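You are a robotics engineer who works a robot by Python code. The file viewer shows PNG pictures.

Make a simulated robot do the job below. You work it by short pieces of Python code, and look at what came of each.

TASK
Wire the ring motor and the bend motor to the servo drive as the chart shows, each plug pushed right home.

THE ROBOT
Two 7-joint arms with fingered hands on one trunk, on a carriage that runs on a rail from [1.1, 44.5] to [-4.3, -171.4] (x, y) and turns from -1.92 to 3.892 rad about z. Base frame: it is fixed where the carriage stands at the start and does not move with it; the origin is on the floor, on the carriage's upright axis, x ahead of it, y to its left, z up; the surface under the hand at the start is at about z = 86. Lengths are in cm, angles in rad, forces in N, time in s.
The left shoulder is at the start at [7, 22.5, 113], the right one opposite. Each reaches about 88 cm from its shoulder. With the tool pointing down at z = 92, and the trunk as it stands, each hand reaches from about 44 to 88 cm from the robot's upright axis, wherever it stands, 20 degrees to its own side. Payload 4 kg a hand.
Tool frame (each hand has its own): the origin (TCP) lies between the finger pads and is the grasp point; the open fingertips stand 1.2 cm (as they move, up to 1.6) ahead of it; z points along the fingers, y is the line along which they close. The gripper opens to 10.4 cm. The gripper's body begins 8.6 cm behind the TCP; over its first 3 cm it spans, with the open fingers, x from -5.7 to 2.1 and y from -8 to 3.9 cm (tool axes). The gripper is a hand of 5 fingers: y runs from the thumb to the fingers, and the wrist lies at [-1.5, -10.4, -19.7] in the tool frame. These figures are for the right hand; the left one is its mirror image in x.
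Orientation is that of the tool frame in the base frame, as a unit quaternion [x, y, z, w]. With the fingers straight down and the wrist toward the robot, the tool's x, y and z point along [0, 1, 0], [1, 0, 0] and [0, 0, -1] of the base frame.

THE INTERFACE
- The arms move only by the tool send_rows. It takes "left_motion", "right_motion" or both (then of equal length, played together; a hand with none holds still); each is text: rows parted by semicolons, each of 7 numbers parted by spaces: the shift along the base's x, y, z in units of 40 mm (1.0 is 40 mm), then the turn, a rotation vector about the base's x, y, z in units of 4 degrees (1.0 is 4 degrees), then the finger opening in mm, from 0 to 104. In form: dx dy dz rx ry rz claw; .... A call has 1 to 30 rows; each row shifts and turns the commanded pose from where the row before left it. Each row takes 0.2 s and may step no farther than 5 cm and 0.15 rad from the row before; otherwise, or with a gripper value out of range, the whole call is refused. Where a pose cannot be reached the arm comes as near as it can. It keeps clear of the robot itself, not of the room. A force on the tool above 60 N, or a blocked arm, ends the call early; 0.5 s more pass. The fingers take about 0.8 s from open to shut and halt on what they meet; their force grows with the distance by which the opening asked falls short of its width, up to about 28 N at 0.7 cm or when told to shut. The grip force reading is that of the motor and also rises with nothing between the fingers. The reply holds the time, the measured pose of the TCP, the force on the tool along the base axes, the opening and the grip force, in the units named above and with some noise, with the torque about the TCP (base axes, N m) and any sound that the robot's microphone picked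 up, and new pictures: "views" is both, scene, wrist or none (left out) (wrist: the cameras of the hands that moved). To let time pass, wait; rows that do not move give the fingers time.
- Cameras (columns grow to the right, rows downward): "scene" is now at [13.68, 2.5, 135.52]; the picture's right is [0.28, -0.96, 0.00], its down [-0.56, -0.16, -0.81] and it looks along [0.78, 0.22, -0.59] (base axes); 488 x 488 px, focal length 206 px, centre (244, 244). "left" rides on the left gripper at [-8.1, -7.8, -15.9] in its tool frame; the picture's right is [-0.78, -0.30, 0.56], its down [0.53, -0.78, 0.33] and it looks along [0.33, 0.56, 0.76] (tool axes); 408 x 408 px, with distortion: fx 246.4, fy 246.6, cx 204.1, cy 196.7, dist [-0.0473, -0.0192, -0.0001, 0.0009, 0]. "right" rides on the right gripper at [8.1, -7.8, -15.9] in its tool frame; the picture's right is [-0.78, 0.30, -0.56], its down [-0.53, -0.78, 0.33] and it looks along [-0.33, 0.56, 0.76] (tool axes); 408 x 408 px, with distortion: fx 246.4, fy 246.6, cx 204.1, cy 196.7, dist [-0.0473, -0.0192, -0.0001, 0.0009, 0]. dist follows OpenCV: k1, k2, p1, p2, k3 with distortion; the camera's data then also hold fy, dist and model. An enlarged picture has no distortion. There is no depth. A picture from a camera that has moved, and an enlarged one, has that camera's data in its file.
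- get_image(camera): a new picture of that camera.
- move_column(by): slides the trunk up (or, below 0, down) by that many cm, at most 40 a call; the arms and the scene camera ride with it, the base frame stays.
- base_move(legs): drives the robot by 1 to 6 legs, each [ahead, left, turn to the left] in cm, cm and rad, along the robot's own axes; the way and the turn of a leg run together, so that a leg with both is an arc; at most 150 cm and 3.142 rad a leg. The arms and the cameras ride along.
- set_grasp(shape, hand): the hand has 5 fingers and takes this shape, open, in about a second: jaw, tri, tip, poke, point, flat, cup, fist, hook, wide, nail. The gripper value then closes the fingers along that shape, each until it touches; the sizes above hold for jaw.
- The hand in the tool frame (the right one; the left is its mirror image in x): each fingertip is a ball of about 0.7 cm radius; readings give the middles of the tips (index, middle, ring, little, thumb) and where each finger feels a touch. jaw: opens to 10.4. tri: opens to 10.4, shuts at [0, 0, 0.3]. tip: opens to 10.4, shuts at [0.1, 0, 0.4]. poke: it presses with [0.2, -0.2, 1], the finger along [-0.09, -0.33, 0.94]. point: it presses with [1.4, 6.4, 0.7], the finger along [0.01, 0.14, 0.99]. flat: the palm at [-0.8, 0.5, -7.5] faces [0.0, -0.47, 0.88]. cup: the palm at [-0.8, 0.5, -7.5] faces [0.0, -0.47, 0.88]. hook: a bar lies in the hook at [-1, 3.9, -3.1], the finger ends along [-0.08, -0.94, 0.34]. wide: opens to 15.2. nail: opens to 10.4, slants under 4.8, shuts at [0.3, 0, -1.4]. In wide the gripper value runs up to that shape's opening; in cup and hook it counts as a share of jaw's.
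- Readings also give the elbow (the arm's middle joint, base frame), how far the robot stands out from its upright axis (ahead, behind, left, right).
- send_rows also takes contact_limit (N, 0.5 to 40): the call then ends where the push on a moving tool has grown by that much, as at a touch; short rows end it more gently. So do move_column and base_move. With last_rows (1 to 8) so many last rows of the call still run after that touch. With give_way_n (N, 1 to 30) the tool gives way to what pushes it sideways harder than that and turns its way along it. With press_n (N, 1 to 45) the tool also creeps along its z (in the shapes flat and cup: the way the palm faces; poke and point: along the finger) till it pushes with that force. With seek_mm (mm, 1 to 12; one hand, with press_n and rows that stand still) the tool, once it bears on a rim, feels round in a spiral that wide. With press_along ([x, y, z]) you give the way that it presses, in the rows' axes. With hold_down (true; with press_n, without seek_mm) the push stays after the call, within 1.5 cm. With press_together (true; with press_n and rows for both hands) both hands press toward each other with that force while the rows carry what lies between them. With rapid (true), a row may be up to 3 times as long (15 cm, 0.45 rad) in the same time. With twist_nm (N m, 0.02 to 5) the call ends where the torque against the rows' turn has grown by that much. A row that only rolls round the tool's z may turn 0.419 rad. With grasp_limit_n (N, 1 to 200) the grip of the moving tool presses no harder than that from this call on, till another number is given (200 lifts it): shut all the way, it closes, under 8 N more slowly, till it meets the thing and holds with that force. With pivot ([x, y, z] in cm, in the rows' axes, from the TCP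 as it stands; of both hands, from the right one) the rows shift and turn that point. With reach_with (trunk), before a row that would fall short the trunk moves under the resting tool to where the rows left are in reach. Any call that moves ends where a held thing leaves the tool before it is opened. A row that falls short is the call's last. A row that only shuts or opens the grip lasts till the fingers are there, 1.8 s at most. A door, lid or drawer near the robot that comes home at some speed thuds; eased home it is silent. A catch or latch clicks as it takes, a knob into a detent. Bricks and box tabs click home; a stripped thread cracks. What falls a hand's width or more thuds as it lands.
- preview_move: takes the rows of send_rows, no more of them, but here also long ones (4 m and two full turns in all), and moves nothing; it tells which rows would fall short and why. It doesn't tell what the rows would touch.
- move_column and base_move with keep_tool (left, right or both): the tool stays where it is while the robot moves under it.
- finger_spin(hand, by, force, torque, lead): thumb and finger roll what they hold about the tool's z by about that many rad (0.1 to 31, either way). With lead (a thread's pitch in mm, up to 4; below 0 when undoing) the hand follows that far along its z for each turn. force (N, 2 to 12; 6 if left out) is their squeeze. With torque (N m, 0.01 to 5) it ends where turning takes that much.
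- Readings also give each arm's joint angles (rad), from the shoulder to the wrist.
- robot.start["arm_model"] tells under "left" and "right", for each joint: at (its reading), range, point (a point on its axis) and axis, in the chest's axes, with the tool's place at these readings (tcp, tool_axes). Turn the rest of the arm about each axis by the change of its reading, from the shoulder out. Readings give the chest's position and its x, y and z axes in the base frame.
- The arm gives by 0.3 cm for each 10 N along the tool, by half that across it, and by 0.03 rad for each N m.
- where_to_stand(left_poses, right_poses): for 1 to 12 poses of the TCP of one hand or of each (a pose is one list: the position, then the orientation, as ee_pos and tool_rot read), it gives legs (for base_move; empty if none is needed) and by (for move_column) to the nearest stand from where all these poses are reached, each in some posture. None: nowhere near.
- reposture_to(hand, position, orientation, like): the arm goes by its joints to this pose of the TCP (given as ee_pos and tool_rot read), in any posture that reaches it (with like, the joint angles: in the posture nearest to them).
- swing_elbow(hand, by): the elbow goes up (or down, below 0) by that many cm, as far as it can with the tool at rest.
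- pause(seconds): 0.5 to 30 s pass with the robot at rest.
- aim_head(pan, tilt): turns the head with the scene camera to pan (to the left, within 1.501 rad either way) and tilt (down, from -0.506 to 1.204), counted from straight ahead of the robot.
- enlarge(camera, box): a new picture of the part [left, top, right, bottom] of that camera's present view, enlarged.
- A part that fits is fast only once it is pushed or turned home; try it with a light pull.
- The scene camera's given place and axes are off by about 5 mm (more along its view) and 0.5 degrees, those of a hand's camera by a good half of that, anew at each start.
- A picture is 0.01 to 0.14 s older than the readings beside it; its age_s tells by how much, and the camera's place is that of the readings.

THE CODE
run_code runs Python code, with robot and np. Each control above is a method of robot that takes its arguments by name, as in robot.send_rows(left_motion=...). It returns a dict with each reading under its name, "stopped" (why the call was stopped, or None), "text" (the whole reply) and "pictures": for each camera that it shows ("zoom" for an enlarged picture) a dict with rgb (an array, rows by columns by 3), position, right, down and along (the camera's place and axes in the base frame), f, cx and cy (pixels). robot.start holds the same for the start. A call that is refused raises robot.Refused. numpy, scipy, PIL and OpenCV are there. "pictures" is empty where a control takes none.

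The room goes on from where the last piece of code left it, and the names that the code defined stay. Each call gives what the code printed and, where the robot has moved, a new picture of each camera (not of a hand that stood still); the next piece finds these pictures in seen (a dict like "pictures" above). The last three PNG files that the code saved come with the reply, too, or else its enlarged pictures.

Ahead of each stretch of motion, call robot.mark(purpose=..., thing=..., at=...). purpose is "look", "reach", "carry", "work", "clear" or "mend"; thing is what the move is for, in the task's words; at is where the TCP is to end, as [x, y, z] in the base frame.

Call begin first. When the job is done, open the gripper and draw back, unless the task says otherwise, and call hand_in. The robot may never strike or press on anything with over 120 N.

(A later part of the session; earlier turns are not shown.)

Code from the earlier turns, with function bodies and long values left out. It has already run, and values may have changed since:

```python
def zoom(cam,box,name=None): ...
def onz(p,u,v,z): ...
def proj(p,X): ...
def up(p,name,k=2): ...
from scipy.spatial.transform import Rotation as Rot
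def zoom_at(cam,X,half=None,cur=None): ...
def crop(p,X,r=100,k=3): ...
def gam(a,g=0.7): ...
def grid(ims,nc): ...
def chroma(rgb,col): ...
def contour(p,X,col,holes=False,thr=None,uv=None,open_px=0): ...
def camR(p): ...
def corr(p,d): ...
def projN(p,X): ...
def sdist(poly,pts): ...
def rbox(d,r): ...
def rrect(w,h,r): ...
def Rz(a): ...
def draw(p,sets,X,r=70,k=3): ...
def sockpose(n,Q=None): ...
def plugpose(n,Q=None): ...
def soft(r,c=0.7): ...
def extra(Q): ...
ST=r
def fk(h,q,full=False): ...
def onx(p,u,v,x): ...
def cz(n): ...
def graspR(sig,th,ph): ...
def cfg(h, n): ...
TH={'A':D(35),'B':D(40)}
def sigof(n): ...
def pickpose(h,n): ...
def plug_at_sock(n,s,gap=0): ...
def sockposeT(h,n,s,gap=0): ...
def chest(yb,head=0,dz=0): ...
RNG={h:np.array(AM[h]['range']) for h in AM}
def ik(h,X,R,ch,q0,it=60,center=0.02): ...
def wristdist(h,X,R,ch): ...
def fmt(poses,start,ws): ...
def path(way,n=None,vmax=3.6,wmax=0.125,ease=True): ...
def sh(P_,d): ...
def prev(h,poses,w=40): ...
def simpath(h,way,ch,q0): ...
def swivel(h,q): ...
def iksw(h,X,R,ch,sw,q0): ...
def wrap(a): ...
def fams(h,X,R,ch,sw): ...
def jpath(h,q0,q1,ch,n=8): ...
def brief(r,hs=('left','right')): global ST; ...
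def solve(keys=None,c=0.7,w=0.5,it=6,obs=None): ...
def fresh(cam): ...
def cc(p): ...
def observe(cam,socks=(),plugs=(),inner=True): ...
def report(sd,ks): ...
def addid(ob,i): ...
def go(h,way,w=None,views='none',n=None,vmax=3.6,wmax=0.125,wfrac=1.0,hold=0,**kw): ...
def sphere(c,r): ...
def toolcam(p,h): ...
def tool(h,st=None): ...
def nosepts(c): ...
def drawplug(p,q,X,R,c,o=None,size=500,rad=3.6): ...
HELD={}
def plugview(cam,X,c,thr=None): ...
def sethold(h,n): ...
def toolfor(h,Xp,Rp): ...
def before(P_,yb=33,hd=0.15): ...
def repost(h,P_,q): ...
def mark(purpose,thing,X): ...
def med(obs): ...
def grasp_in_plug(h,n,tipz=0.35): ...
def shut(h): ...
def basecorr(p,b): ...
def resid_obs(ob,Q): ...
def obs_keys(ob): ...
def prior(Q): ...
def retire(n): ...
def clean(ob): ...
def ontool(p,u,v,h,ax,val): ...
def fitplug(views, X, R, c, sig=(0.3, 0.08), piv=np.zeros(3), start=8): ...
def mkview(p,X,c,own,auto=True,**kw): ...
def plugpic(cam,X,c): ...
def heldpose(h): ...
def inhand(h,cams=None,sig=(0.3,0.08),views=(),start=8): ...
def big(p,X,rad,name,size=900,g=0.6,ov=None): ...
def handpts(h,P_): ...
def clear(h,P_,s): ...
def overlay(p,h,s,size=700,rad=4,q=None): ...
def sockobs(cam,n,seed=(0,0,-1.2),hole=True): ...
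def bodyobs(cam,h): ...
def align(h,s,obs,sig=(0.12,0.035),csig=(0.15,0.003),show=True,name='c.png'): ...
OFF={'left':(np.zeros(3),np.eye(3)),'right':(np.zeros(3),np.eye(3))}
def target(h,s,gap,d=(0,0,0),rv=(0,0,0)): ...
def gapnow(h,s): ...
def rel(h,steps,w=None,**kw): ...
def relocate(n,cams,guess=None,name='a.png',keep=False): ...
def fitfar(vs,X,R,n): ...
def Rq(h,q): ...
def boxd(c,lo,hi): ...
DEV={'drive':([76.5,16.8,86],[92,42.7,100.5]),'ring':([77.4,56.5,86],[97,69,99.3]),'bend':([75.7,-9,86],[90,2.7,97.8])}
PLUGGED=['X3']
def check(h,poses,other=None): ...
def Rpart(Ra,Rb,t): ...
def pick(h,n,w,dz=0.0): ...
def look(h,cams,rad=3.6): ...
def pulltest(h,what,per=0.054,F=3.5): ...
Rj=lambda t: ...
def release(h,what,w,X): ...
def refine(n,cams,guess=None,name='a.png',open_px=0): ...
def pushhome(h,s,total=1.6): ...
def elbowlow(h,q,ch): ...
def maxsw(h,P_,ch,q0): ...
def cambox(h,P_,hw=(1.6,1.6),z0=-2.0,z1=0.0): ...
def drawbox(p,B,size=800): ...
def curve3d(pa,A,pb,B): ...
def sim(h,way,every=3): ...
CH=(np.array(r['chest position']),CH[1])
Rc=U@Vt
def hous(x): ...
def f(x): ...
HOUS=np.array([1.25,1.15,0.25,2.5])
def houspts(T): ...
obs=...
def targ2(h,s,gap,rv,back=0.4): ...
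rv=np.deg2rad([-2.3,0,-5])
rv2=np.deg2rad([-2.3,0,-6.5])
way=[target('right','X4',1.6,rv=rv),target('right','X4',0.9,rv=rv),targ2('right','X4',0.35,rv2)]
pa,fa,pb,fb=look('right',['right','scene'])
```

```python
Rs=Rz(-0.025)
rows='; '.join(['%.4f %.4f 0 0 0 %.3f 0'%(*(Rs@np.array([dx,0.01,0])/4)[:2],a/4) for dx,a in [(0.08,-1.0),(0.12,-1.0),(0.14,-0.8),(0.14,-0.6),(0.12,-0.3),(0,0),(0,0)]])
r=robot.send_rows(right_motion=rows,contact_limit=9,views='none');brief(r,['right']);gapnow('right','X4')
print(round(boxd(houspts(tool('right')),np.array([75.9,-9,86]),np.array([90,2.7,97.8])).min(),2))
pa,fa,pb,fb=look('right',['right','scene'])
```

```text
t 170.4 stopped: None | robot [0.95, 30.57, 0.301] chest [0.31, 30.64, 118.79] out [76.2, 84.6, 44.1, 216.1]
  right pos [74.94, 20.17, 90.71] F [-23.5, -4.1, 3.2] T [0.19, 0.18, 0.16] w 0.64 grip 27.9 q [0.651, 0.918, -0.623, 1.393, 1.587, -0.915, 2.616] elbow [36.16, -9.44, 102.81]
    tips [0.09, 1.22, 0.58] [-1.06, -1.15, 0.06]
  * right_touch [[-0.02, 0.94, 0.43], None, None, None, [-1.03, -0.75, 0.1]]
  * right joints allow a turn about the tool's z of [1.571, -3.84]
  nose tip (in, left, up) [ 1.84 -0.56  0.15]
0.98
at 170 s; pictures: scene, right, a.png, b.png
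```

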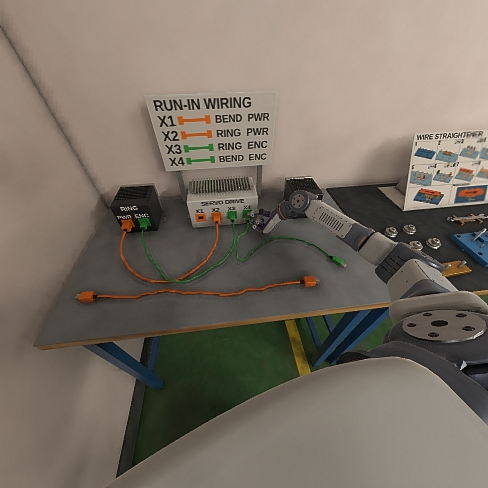

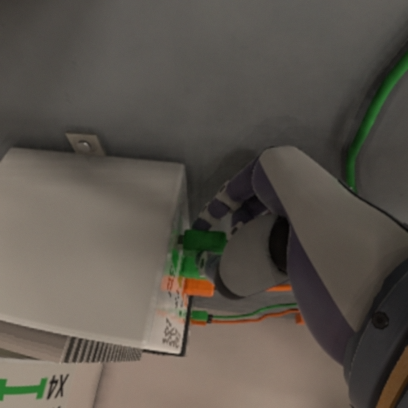

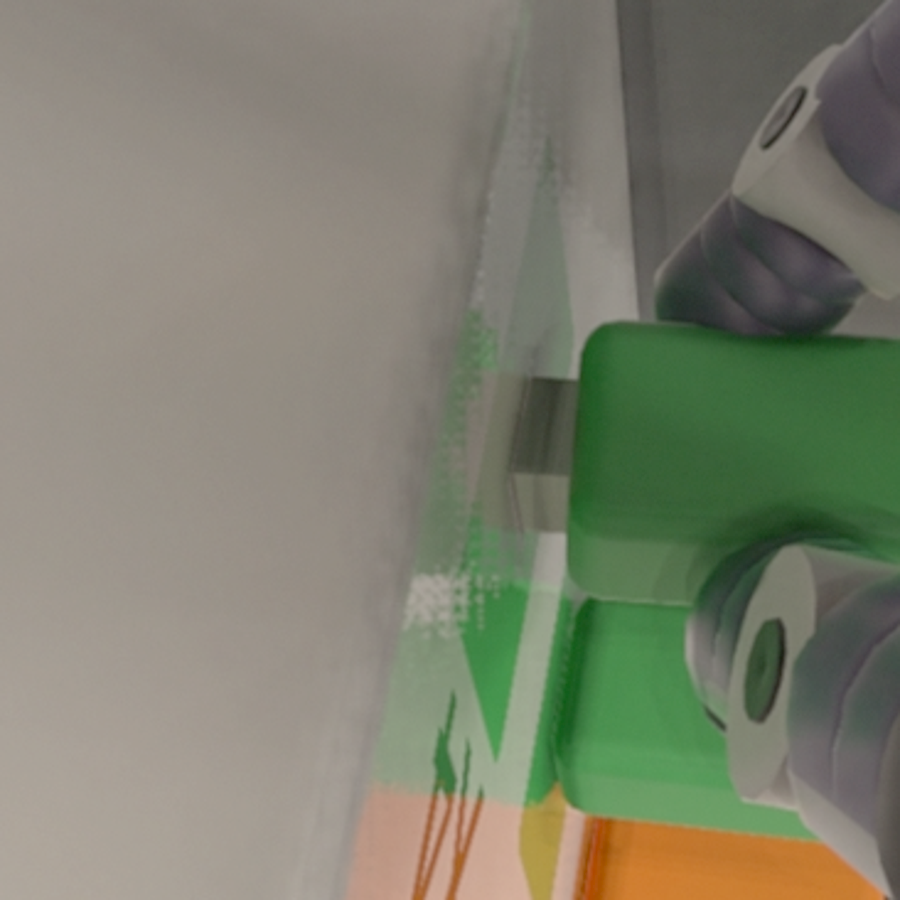

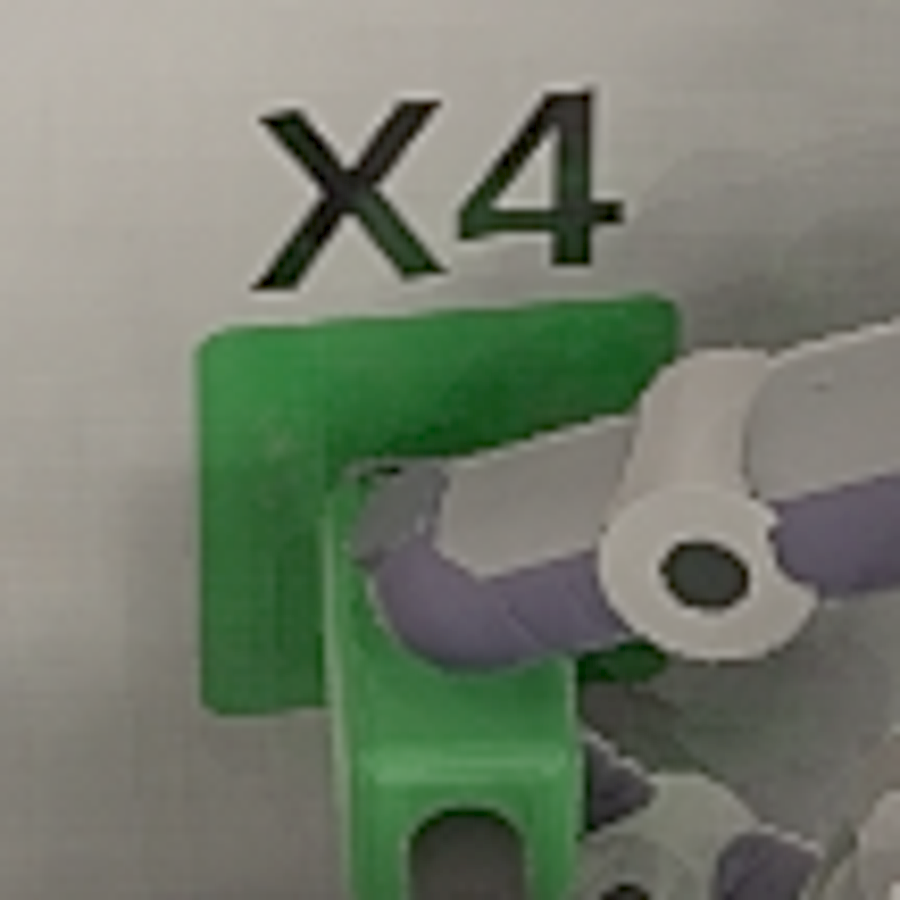

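```python
n=4
rows='; '.join(['%.4f %.4f %.4f %.3f %.3f %.3f 0'%(0,-0.2/4/n,0.3/4/n,1.5/4/n,1.0/4/n,-0.4/4/n)]*n+['0 0 0 0 0 0 0']*3)
r=robot.send_rows(right_motion=rows,contact_limit=9,views='none');brief(r,['right']);gapnow('right','X4')
print(round(boxd(houspts(tool('right')),np.array([75.9,-9,86]),np.array([90,2.7,97.8])).min(),2))
def sockmom(h,s):
    F=np.array(ST.get(h+'_mean force',ST[h+'_ft_force']));T=np.array(ST[h+'_torque']);P=sockpose(s)[0]+[0.4,0,0]
    M=T-np.cross((P-(tool(h)[0]-OFF[h][0]))/100,F);print('  F',F,'moment at nose',M);return F,M
sockmom('right','X4')
pa,fa,pb,fb=look('right',['right','scene'])
```

```text
t 172.1 stopped: None | robot [0.95, 30.57, 0.301] chest [0.34, 30.62, 118.7] out [76.3, 84.6, 44.1, 216.1]
  right pos [74.9, 20.15, 90.91] F [-22.5, -0.1, -1.3] T [0.06, 0.24, 0.14] w 0.7 grip 28.1 q [0.649, 0.916, -0.614, 1.386, 1.604, -0.922, 2.623] elbow [35.83, -9.57, 102.56]
    tips [0.12, 1.24, 0.48] [-1.19, -1.04, 0.05]
  * left_mean force [0.22, -0.05, -0.06]
  * right_mean force [-22.71, -0.78, -0.6]
  * right_touch [[0.0, 0.91, 0.48], None, None, None, [-1.13, -0.62, -0.07]]
  * right joints allow a turn about the tool's z of [1.571, -3.84]
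  nose tip (in, left, up) [ 2.   -0.64  0.02]
0.83
  F [-22.71  -0.78  -0.6 ] moment at nose [0.06 0.25 0.01]
at 172 s; pictures: scene, right, a.png, b.png
```

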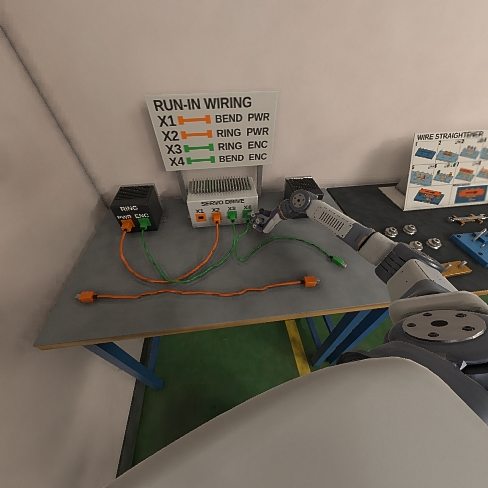

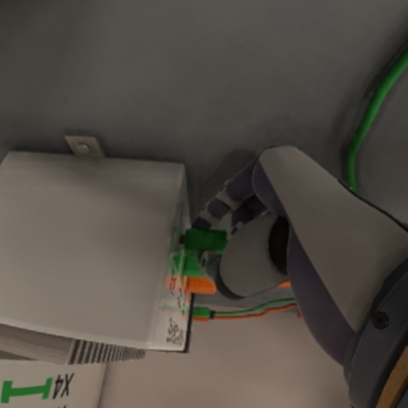

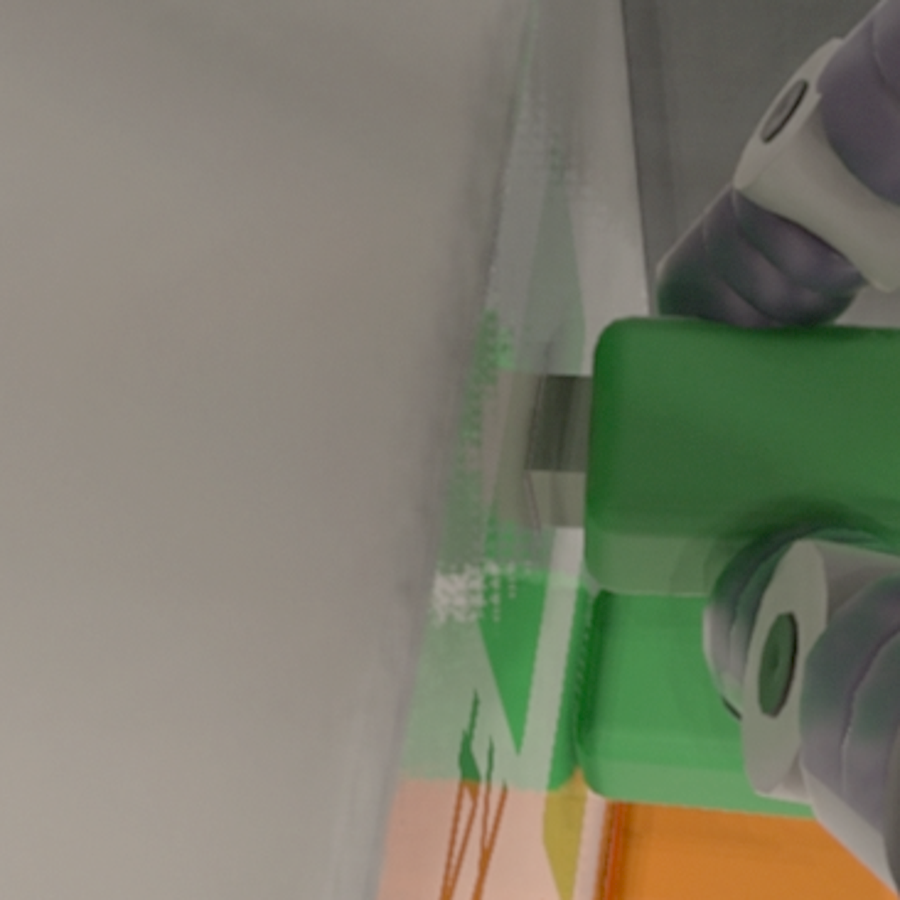

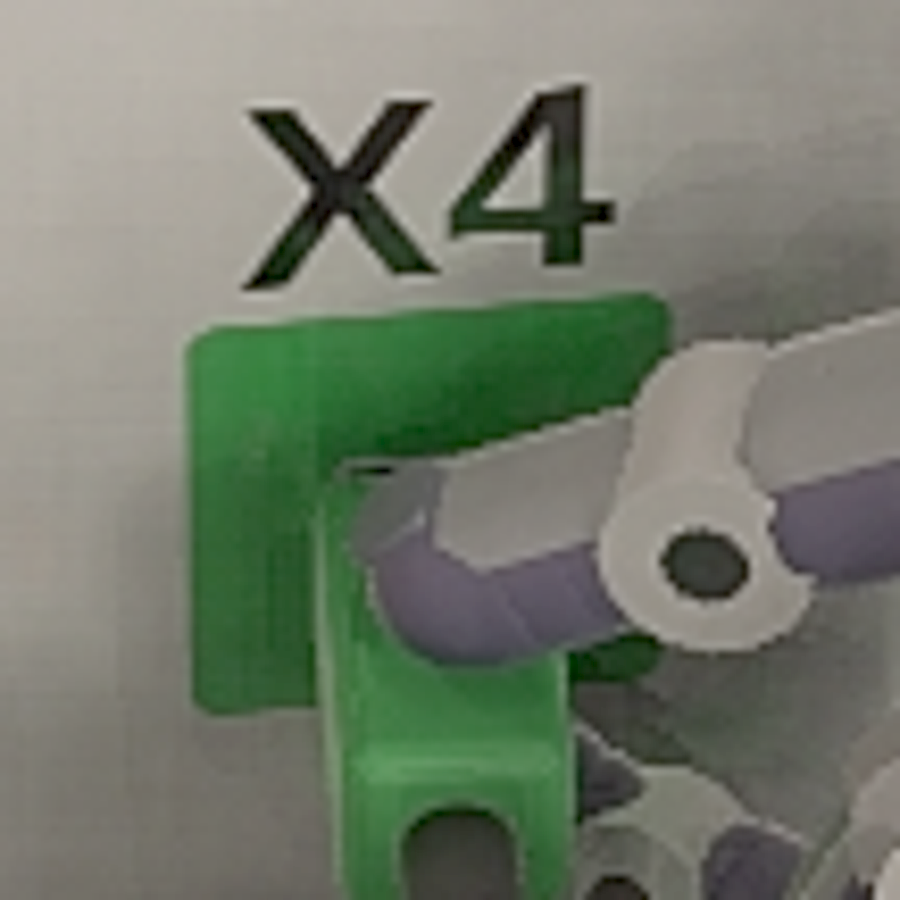

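```python
n=5
rows='; '.join(['%.4f %.4f %.4f %.3f %.3f %.3f 0'%(0.45/4/n,-0.05/4/n,0.35/4/n,0/4/n,2.0/4/n,-1.0/4/n)]*n+['0 0 0 0 0 0 0']*3)
r=robot.send_rows(right_motion=rows,contact_limit=9,views='none');brief(r,['right']);gapnow('right','X4')
print(round(boxd(houspts(tool('right')),np.array([75.9,-9,86]),np.array([90,2.7,97.8])).min(),2))
sockmom('right','X4')
pa,fa,pb,fb=look('right',['right','scene'])
```

```text
t 173.8 stopped: None | robot [0.95, 30.57, 0.301] chest [0.38, 30.59, 118.7] out [76.3, 84.6, 44.1, 216.1]
  right pos [75.42, 19.85, 91.03] F [-22.5, -1.8, -2.4] T [0.01, 0.27, 0.13] w 0.72 grip 28.3 q [0.677, 0.911, -0.623, 1.368, 1.597, -0.953, 2.669] elbow [36.02, -9.29, 102.74]
    tips [0.16, 1.43, 0.48] [-1.17, -0.9, -0.12]
  * left_mean force [-0.14, -0.09, 0.26]
  * right_mean force [-22.25, -1.65, -2.73]
  * right_touch [[0.04, 1.06, 0.51], None, None, None, [-1.02, -0.43, -0.02]]
  * right joints allow a turn about the tool's z of [1.396, -1.92]
  * heard snap
  nose tip (in, left, up) [ 2.38 -0.86  0.16]
0.6
  F [-22.25  -1.65  -2.73] moment at nose [ 0.03  0.19 -0.02]
at 174 s; pictures: scene, right, a.png, b.png
```

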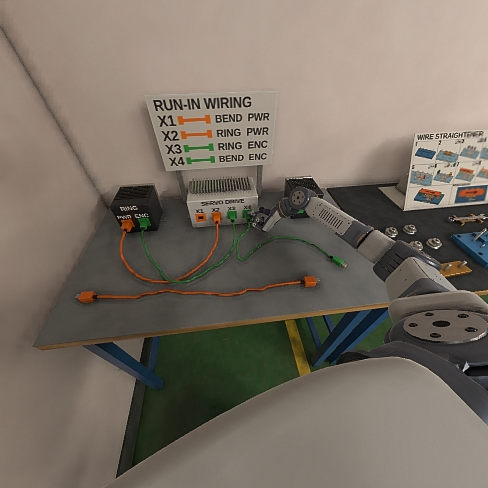

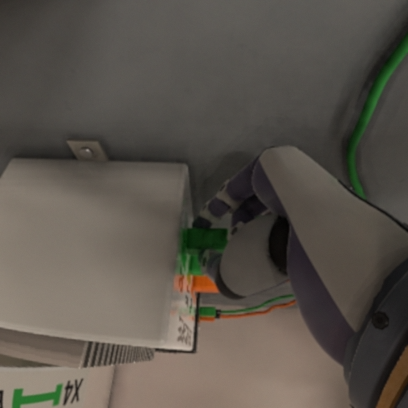

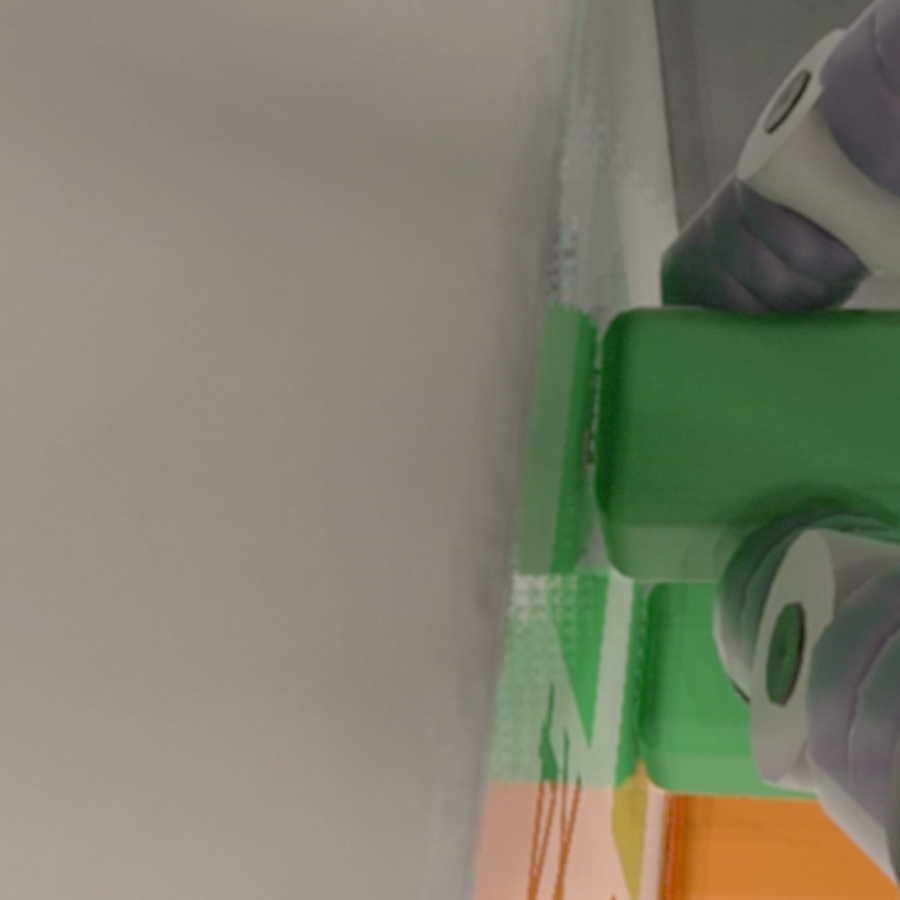

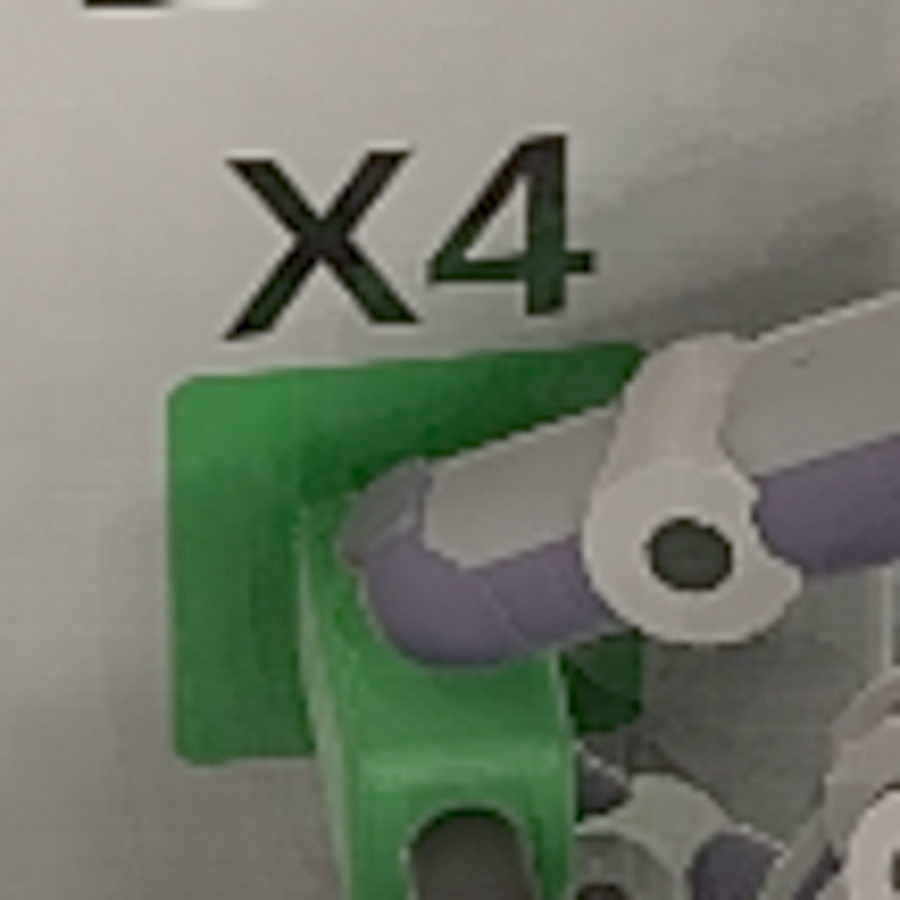

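```python
mark('work','light pull on green plug in X4',tool('right')[0]-[1.0,0,0])
d=(22.25+3.5)*0.062
r=rel('right',[(-d*k,0.1*k,-0.3*k) for k in(0.3,0.3,0.25,0.15)]+[(0,0,0)]*3);sockmom('right','X4')
pa,fa,pb,fb=look('right',['right','scene'])
```

```text
t 175.5 stopped: None | robot [0.95, 30.57, 0.301] chest [0.76, 30.59, 118.78] out [76.7, 84.6, 44.0, 216.1]
  right pos [75.03, 20.03, 90.96] F [1.1, -1.7, -1.6] T [0.02, 0.14, 0.04] w 0.71 grip 28.2 q [0.646, 0.93, -0.618, 1.419, 1.581, -0.916, 2.702] elbow [35.49, -9.79, 102.81]
    tips [0.17, 1.34, 0.52] [-0.88, -1.01, -0.01]
  * left_mean force [-0.14, -0.11, 0.07]
  * right_mean force [1.03, -1.56, -0.59]
  * right_touch [[0.03, 0.99, 0.51], None, None, None, [-0.75, -0.53, 0.03]]
  * right joints allow a turn about the tool's z of [1.571, -1.92]
  F [ 1.03 -1.56 -0.59] moment at nose [0.02 0.13 0.08]
at 176 s; pictures: scene, right, left, a.png, b.png
```

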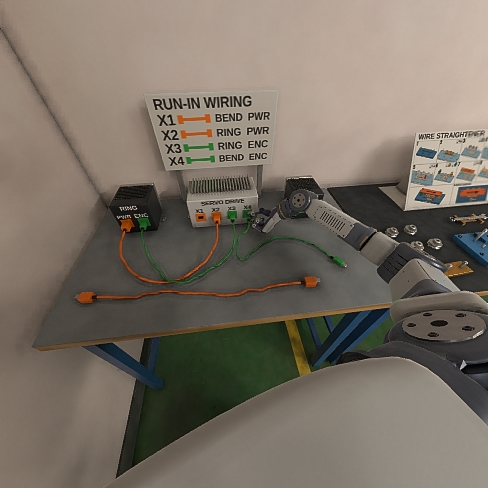

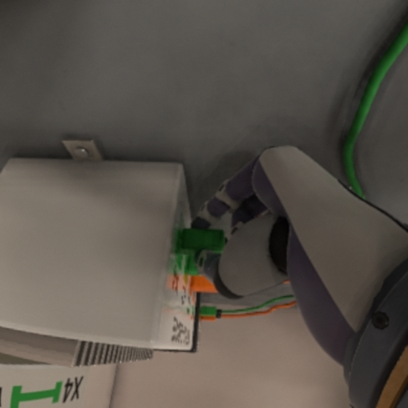

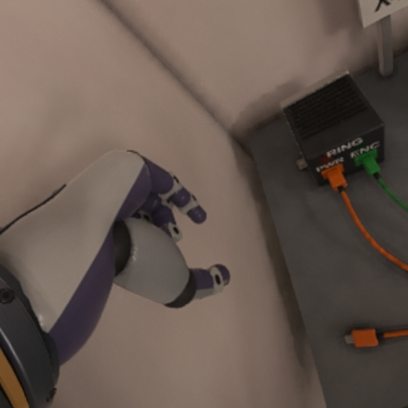

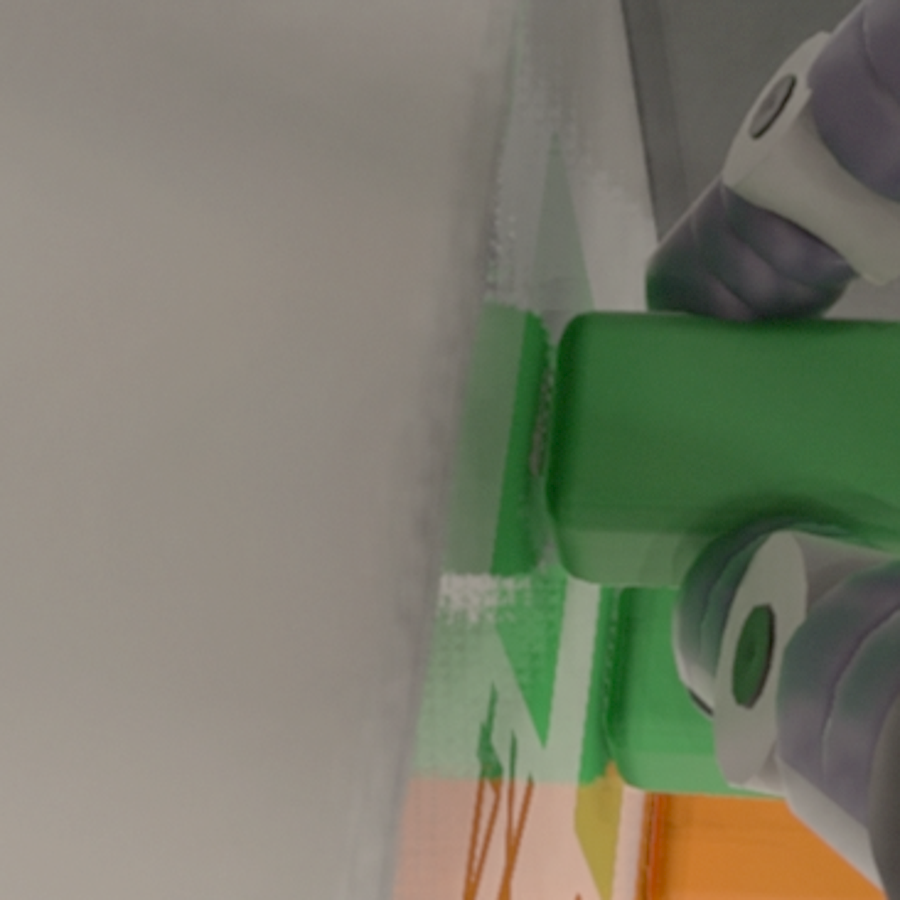

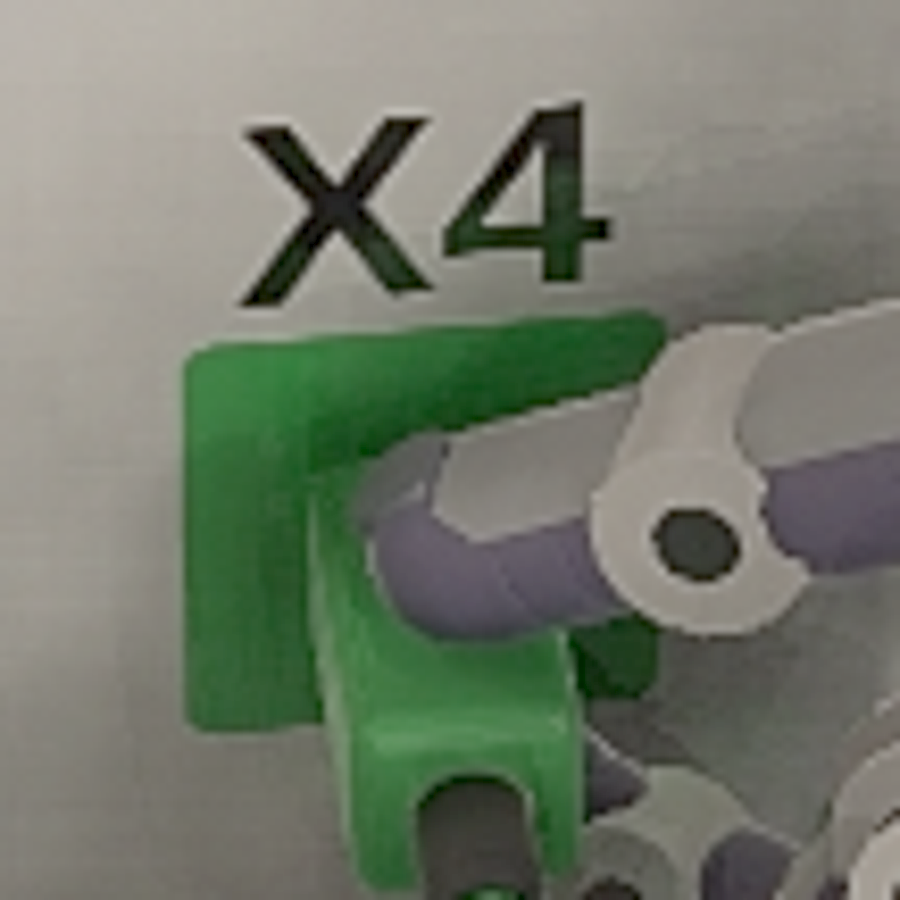

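```python
r=rel('right',[(-0.1,0,0),(-0.1,0,0)]+[(0,0,0)]*3);sockmom('right','X4')
pa,fa=look('right',['right'])
ps=fresh('scene');q=cc(dict(ps,cam='scene'))
X=onz(q,339,261.5,86.9);print(X, onz(q,331,257,86.9),onz(q,346,267,86.9))
z=zoom_at('scene',X,41);up(z,'b.png',2)
z=zoom('scene',(220,180,380,340));up(z,'c.png',2)
```

```text
t 176.8 stopped: None | robot [0.95, 30.57, 0.301] chest [0.92, 30.64, 118.63] out [76.8, 84.6, 44.0, 216.1]
  right pos [75.0, 20.01, 91.12] F [6.8, -0.5, -1.8] T [0.0, 0.12, 0.03] w 0.71 grip 28.3 q [0.642, 0.934, -0.616, 1.429, 1.576, -0.911, 2.71] elbow [35.55, -10.09, 103.03]
    tips [0.17, 1.34, 0.52] [-0.88, -1.01, -0.01]
  * left_mean force [-0.08, 0.02, 0.03]
  * right_mean force [5.81, -0.57, -1.61]
  * right_touch [[0.1, 1.04, 0.52], None, None, None, [-0.86, -0.71, 0.04]]
  * right joints allow a turn about the tool's z of [1.396, -1.92]
  F [ 5.81 -0.57 -1.61] moment at nose [0.01 0.1  0.08]
[51.67 -6.07 86.9 ] [53.93 -4.31 86.9 ] [49.16 -7.25 86.9 ]
at 177 s; pictures: scene, a.png, b.png, c.png
```

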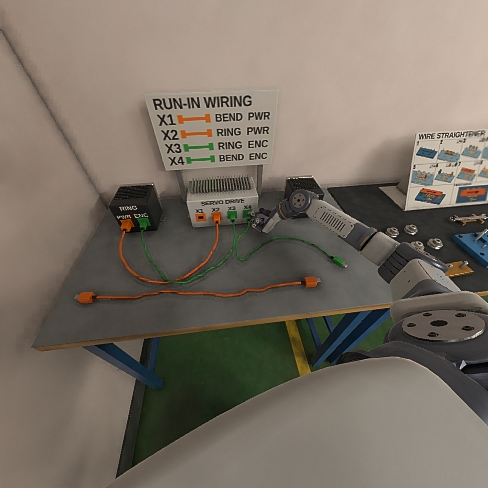

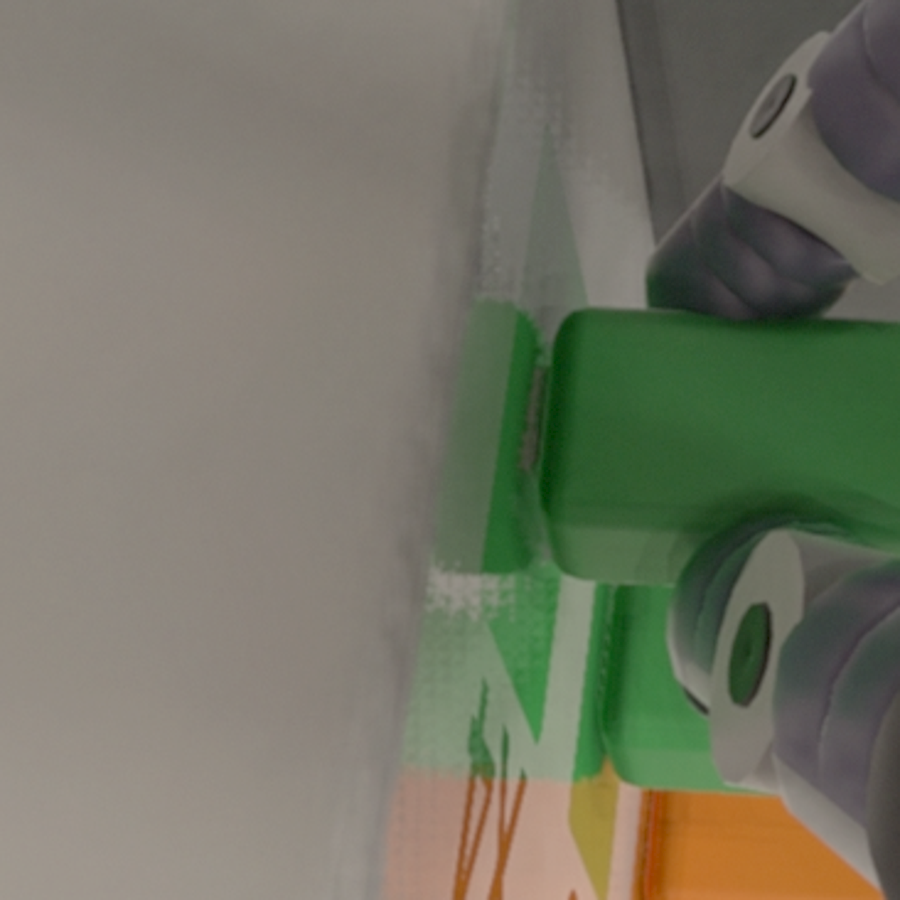

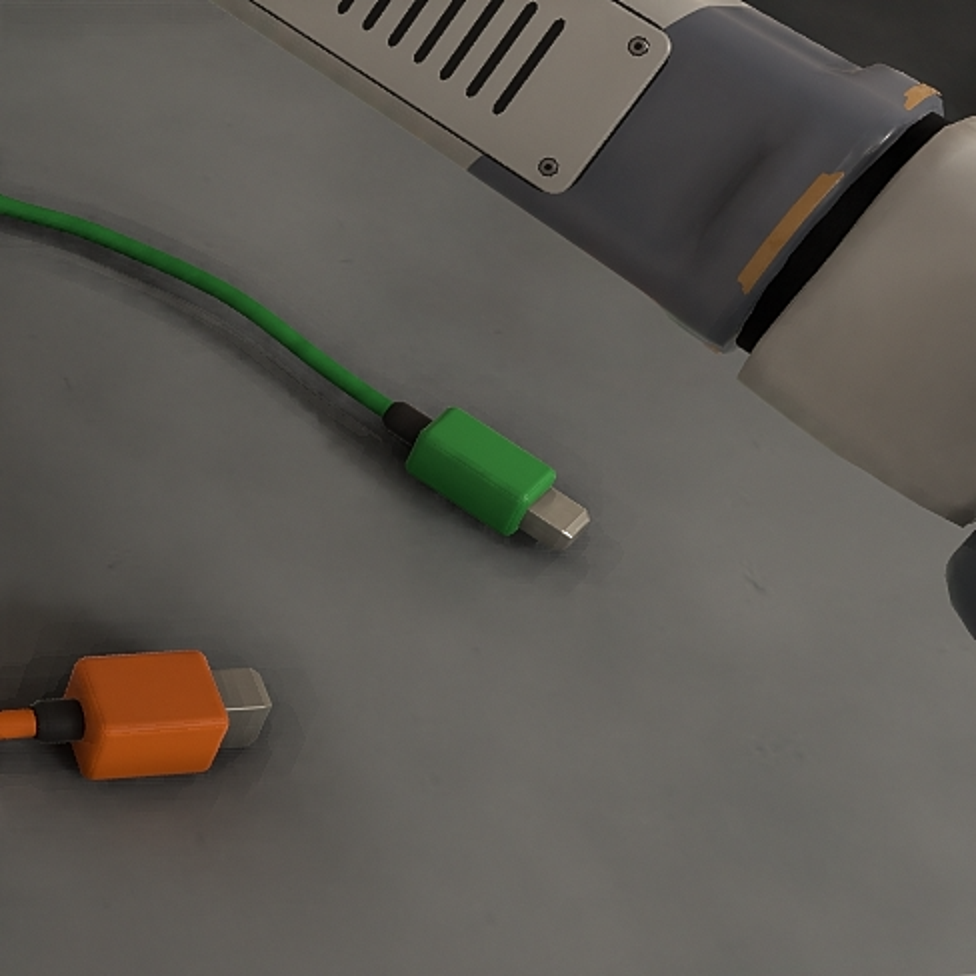

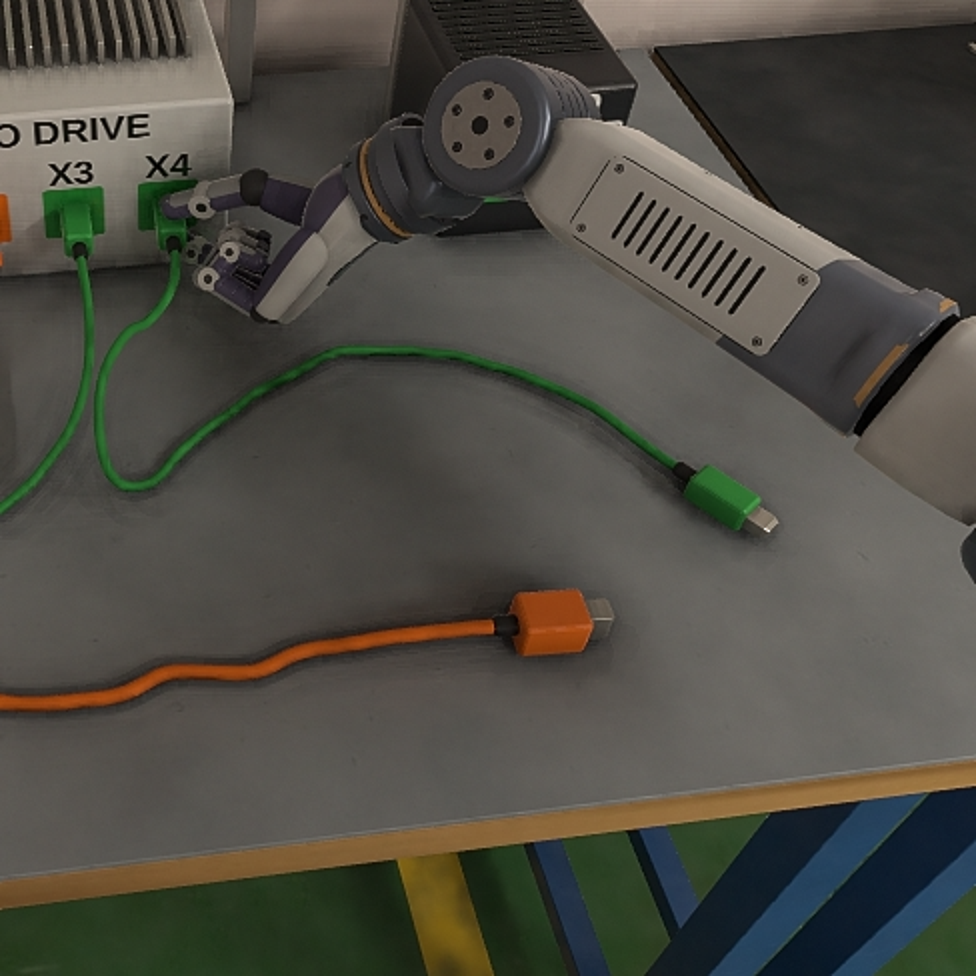

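```python
PLUGGED.append('X4');retire('G2R')
refine('G2R',['scene'],guess=[51.7,-6.0,-2.5],name='g2r.png')
print(TH)
print({h:robot.start['arm_model'][h] for h in ['right']})
```

```text
G2R [51.71 -5.84 -2.58] sd [0.1  0.14] 1.0822473544810705 inl 0.87 slack [-0.    0.01]
{'A': np.float64(0.5585053606381855), 'B': np.float64(0.6981317007977318)}
{'right': {'at': [2.1492, 0.13247, -1.24983, 1.58319, -1.63677, 1.88304, -1.71199], 'range': [[-1.15192, 2.96706], [-0.40143, 2.56563], [-2.56563, 2.56563], [0.03491, 2.51327], [-2.86234, 2.86234], [-2.00713, 2.00713], [-3.00197, 3.00197]], 'point': [[7.0, -15.5, 0.0], [7.0, -22.5, 0.0], [15.46, -23.85, 5.53], [35.08, -25.11, 19.09], [35.94, -15.71, 23.52], [34.25, 4.8, 30.61], [37.56, 4.8, 26.22]], 'axis': [[0.0, -1.0, 0.0], [0.5467, 0.0, -0.8373], [0.83, -0.1322, 0.5419], [-0.5537, -0.3127, 0.7717], [-0.0778, 0.9422, 0.326], [-0.7908, 0.1408, -0.5957], [0.6017, 0.0, -0.7987]], 'slides': [False, False, False, False, False, False, False], 'tcp': [44.69, 6.3, 10.89], 'tool_axes': [[0.0001, 1.0, 0.0001], [1.0, -0.0001, -0.0002], [-0.0002, 0.0001, -1.0]]}}
at 177 s; pictures: g2r.png
```

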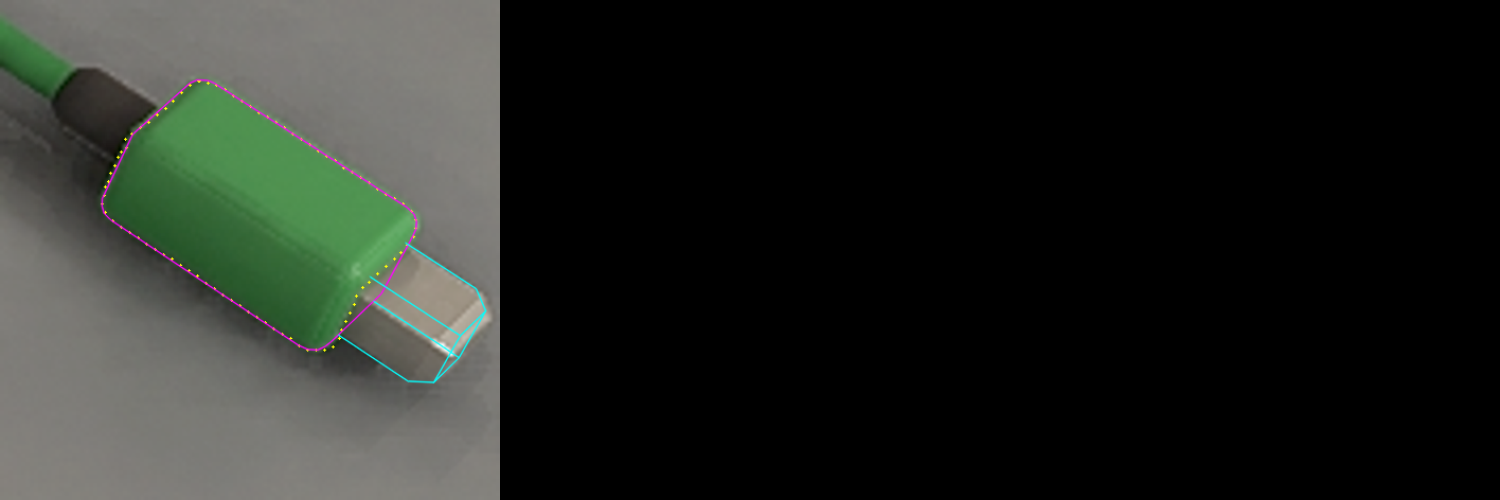

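```python
def sockT(h,n,s,gap):
    t,Rg=grasp_in_plug(h,n);X,R=plug_at_sock(n,s,gap);return X+R@t,R@Rg
CH=(np.array(ST['chest position']),CH[1])
for h in('right','left'):
    for nm,T in[('pick',pickpose(h,'G2R')),('BE',sockT(h,'G2R','BE',0))]:
        s=1 if h=='left' else -1
        print(h,nm,T[0],'wrist',T[0]+T[1]@[1.5*s,-10.44,-19.72],'dist',round(wristdist(h,*T,CH),1),'cam',T[0]+T[1]@[-8.1*s,-7.8,-15.9])
        if h=='right':
            for sw in(0,0.4,0.8,1.2): 
                a,b,e=fams(h,*T,CH,sw);print('   sw',sw,a,b,round(e,2),np.round(CH[0]+CH[1]@fk(h,a,True)[2][3]))
print(ST['right_joint angles'])
for h,n,s_ in[('left','O2R','X1'),('right','O2R','X1'),('right','O2L','BP')]:
    for nm,T in[('pick',pickpose(h,n)),(s_,sockT(h,n,s_,0))]:
        s=1 if h=='left' else -1
        print(h,n,nm,T[0],'wrist',T[0]+T[1]@[1.5*s,-10.44,-19.72],'dist',round(wristdist(h,*T,CH),1),'cam',T[0]+T[1]@[-8.1*s,-7.8,-15.9])
```

```text
right pick [52.25 -5.44 87.34] wrist [ 54.11  11.21 102.15] dist 43.0 cam [60.15 11.31 93.37]
   sw 0 [ 0.28  0.09  0.29  1.85  2.07  1.87 -2.93] [ 0.28  0.09  0.29  1.85 -1.07 -1.87  0.21] 0.0 [26. 11. 87.]
   sw 0.4 [ 0.22  0.39  0.05  1.85  2.39  2.13 -2.71] [ 0.22  0.39  0.05  1.85 -0.75 -2.13  0.43] 0.0 [27.  1. 88.]
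   sw 0.8 [ 0.25  0.7  -0.22  1.85  2.84  2.3  -2.36] [ 0.25  0.7  -0.22  1.85 -0.31 -2.3   0.78] 0.0 [29. -7. 94.]
   sw 1.2 [ 0.44  0.98 -0.61  1.85 -2.92  2.31 -1.92] [ 0.44  0.98 -0.61  1.85  0.22 -2.31  1.23] 0.0 [ 32. -12. 101.]
right BE [73.62  0.29 91.02] wrist [ 63.56  15.38 104.1 ] dist 51.5 cam [ 58.16   6.74 100.96]
   sw 0 [0.56 0.12 0.19 1.48 2.51 1.55 0.83] [ 0.56  0.12  0.19  1.48 -0.63 -1.55 -2.31] 0.0 [34. 13. 91.]
   sw 0.4 [ 0.55  0.38 -0.11  1.48  2.81  1.68  1.08] [ 0.55  0.38 -0.11  1.48 -0.33 -1.68 -2.06] 0.0 [35.  5. 93.]
   sw 0.8 [ 0.63  0.63 -0.46  1.48  3.14  1.72  1.35] [ 0.63  0.63 -0.46  1.48 -0.   -1.72 -1.79] 0.0 [37. -2. 97.]
   sw 1.2 [-2.29  2.31  2.23  1.48 -2.82  1.68  1.63] [-2.29  2.31  2.23  1.48  0.32 -1.68 -1.51] 0.0 [ 40.  -6. 104.]
left pick [52.22 -5.46 87.37] wrist [ 54.4   11.4  101.91] dist 70.6 cam [ 47.67   3.42 104.1 ]
left BE [73.66  0.32 91.02] wrist [ 63.21  15.14 104.1 ] dist 75.0 cam [ 73.22  17.06 100.96]
[0.642, 0.934, -0.616, 1.429, 1.576, -0.911, 2.71]
left O2R pick [45.17  7.12 87.56] wrist [ 32.92  18.91 102.09] dist 50.5 cam [ 35.32   8.75 104.29]
left O2R X1 [74.67 39.16 91.01] wrist [ 64.19  53.96 104.09] dist 65.0 cam [ 74.19  55.9  100.94]
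right O2R pick [45.17  7.16 87.53] wrist [ 32.9   18.57 102.34] dist 25.7 cam [36.41 23.48 93.56]
right O2R X1 [74.63 39.14 91.01] wrist [ 64.54  54.2  104.09] dist 67.6 cam [ 59.16  45.55 100.94]
right O2L pick [49.72 71.26 87.56] wrist [ 35.86  61.42 102.09] dist 57.0 cam [ 39.75  71.11 104.29]
right O2L BP [73.47 -6.58 91.02] wrist [ 62.22 -20.81 104.1 ] dist 59.4 cam [ 72.11 -23.27 100.96]
at 177 s; pictures: none, as the robot has not moved
```

```python
def houspts(T,h='right'):
    g=np.linspace(-1,1,9);P=np.array([[a*HOUS[0],b*HOUS[1],-c] for a in g for b in g for c in np.linspace(HOUS[2],HOUS[3],9)])@Rc.T+[8.1,-7.8,-15.9]
    if h=='left': P=P*[-1,1,1]
    return T[0]+P@T[1].T
CH2=(np.array([0.5,20,118.7]),Rz(-0.1))
for th in(32,36,40,44):
    TH['A']=np.deg2rad(th);T=pickpose('left','G2R');c,r_=handpts('left',sh(T,[0,0,0.2]));X,R=plugpose('G2R');loc=(c-X)@R
    print(th,'table',np.round(c[:,2]-r_-86,1));print('    dist to cable axis',np.round(np.hypot(loc[:,1],loc[:,2])-r_,1))
    T=sockT('left','G2R','BE',-0.5);P=houspts(T,'left');print('    housing to drive',round(boxd(P,*map(np.array,DEV['drive'])).min(),1),wristdist('left',*T,CH2))
    T=sockT('left','O2R','X1',-0.5);P=houspts(T,'left');print('    housing to ring',round(boxd(P,*map(np.array,DEV['ring'])).min(),1),wristdist('left',*T,CH2))
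TH['A']=np.deg2rad(38)
for nm,T in[('pick',pickpose('left','G2R')),('BE',sockT('left','G2R','BE',0)),('pickO',pickpose('left','O2R')),('X1',sockT('left','O2R','X1',0))]:
    print(nm)
    for sw in(0.4,0.8,1.1):
        a,b,e=fams('left',*T,CH2,sw);print('   sw',sw,b,round(e,2),np.round(CH2[0]+CH2[1]@fk('left',a,True)[2][3]))
print(ST['left_joint angles'],RNG['left'].T)
```

```text
32 table [ 0.7  2.3  4.7  8.3  3.7  3.2  7.4  2.9  6.2  2.2  2.9  5.1  0.2  1.6 17.6]
    dist to cable axis [ 0.7  2.2  4.4  7.7  3.2  2.4  6.7  2.2  5.5  1.3  2.7  4.3  0.6  2.3 19.8]
    housing to drive 1.3 61.92255012557725
    housing to ring 1.8 58.192623965897134
36 table [ 0.7  2.3  4.6  8.1  3.5  3.   7.   2.6  5.7  1.7  2.5  4.5  0.2  1.5 17.5]
    dist to cable axis [ 0.7  2.2  4.3  7.4  3.   2.2  6.4  1.9  5.   0.8  2.3  3.7  0.6  2.3 19.7]
    housing to drive 2.6 61.36958845902836
    housing to ring 2.8 57.06088997120965
40 table [ 0.7  2.2  4.4  7.8  3.3  2.8  6.6  2.2  5.2  1.2  2.   3.8  0.2  1.5 17.3]
    dist to cable axis [ 0.7  2.1  4.2  7.1  2.8  2.   6.   1.6  4.5  0.4  2.   3.   0.6  2.3 19.5]
    housing to drive 3.8 60.91973827525254
    housing to ring 3.9 55.97658531146768
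44 table [ 0.7  2.1  4.3  7.5  3.   2.6  6.2  1.9  4.7  0.7  1.6  3.2  0.2  1.4 17. ]
    dist to cable axis [ 0.7  2.1  4.1  6.8  2.6  1.8  5.5  1.3  4.  -0.1  1.7  2.4  0.6  2.2 19.2]
    housing to drive 5.0 60.57750901175718
    housing to ring 5.1 54.94795205387117
pick
   sw 0.4 [ 0.75 -0.11 -0.69  1.15  1.09 -1.1  -0.02] 0.0 [33. 34. 95.]
   sw 0.8 [ 0.91  0.03 -1.03  1.15  1.37 -0.89  0.07] 0.0 [37. 38. 99.]
   sw 1.1 [ 1.05  0.09 -1.29  1.15  1.61 -0.72  0.09] 0.0 [ 40.  40. 102.]
BE
   sw 0.4 [ 0.91 -0.14 -0.6   0.94  0.61 -1.02  2.84] 0.0 [36. 33. 99.]
   sw 0.8 [ 1.03 -0.01 -0.95  0.94  0.87 -0.89  3.01] 0.0 [ 39.  37. 102.]
   sw 1.1 [ 1.15  0.05 -1.23  0.94  1.06 -0.78  3.12] 0.0 [ 41.  38. 105.]
pickO
   sw 0.4 [ 0.27  0.21 -0.88  2.1  -0.06 -1.21  1.32] 0.0 [21. 46. 87.]
   sw 0.8 [ 0.58  0.39 -1.19  2.1  -0.01 -1.22  1.7 ] 0.0 [29. 51. 92.]
   sw 1.1 [ 0.85  0.45 -1.46  2.1   0.03 -1.22  1.98] 0.0 [35. 52. 98.]
X1
   sw 0.4 [ 0.67  0.42 -0.09  1.24  1.   -1.38  2.29] 0.0 [32. 53. 95.]
   sw 0.8 [ 0.74  0.64 -0.46  1.24  1.29 -1.16  2.4 ] 0.0 [32. 59. 99.]
   sw 1.1 [ 0.87  0.78 -0.79  1.24  1.52 -0.98  2.43] 0.0 [ 32.  62. 103.]
[1.614, 0.459, -0.73, 1.005, 0.916, -1.658, 0.166] [[-1.15 -0.4  -2.57  0.03 -2.86 -2.01 -3.  ]
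 [ 2.97  2.57  2.57  2.51  2.86  2.01  3.  ]]
at 177 s; pictures: none, as the robot has not moved
```

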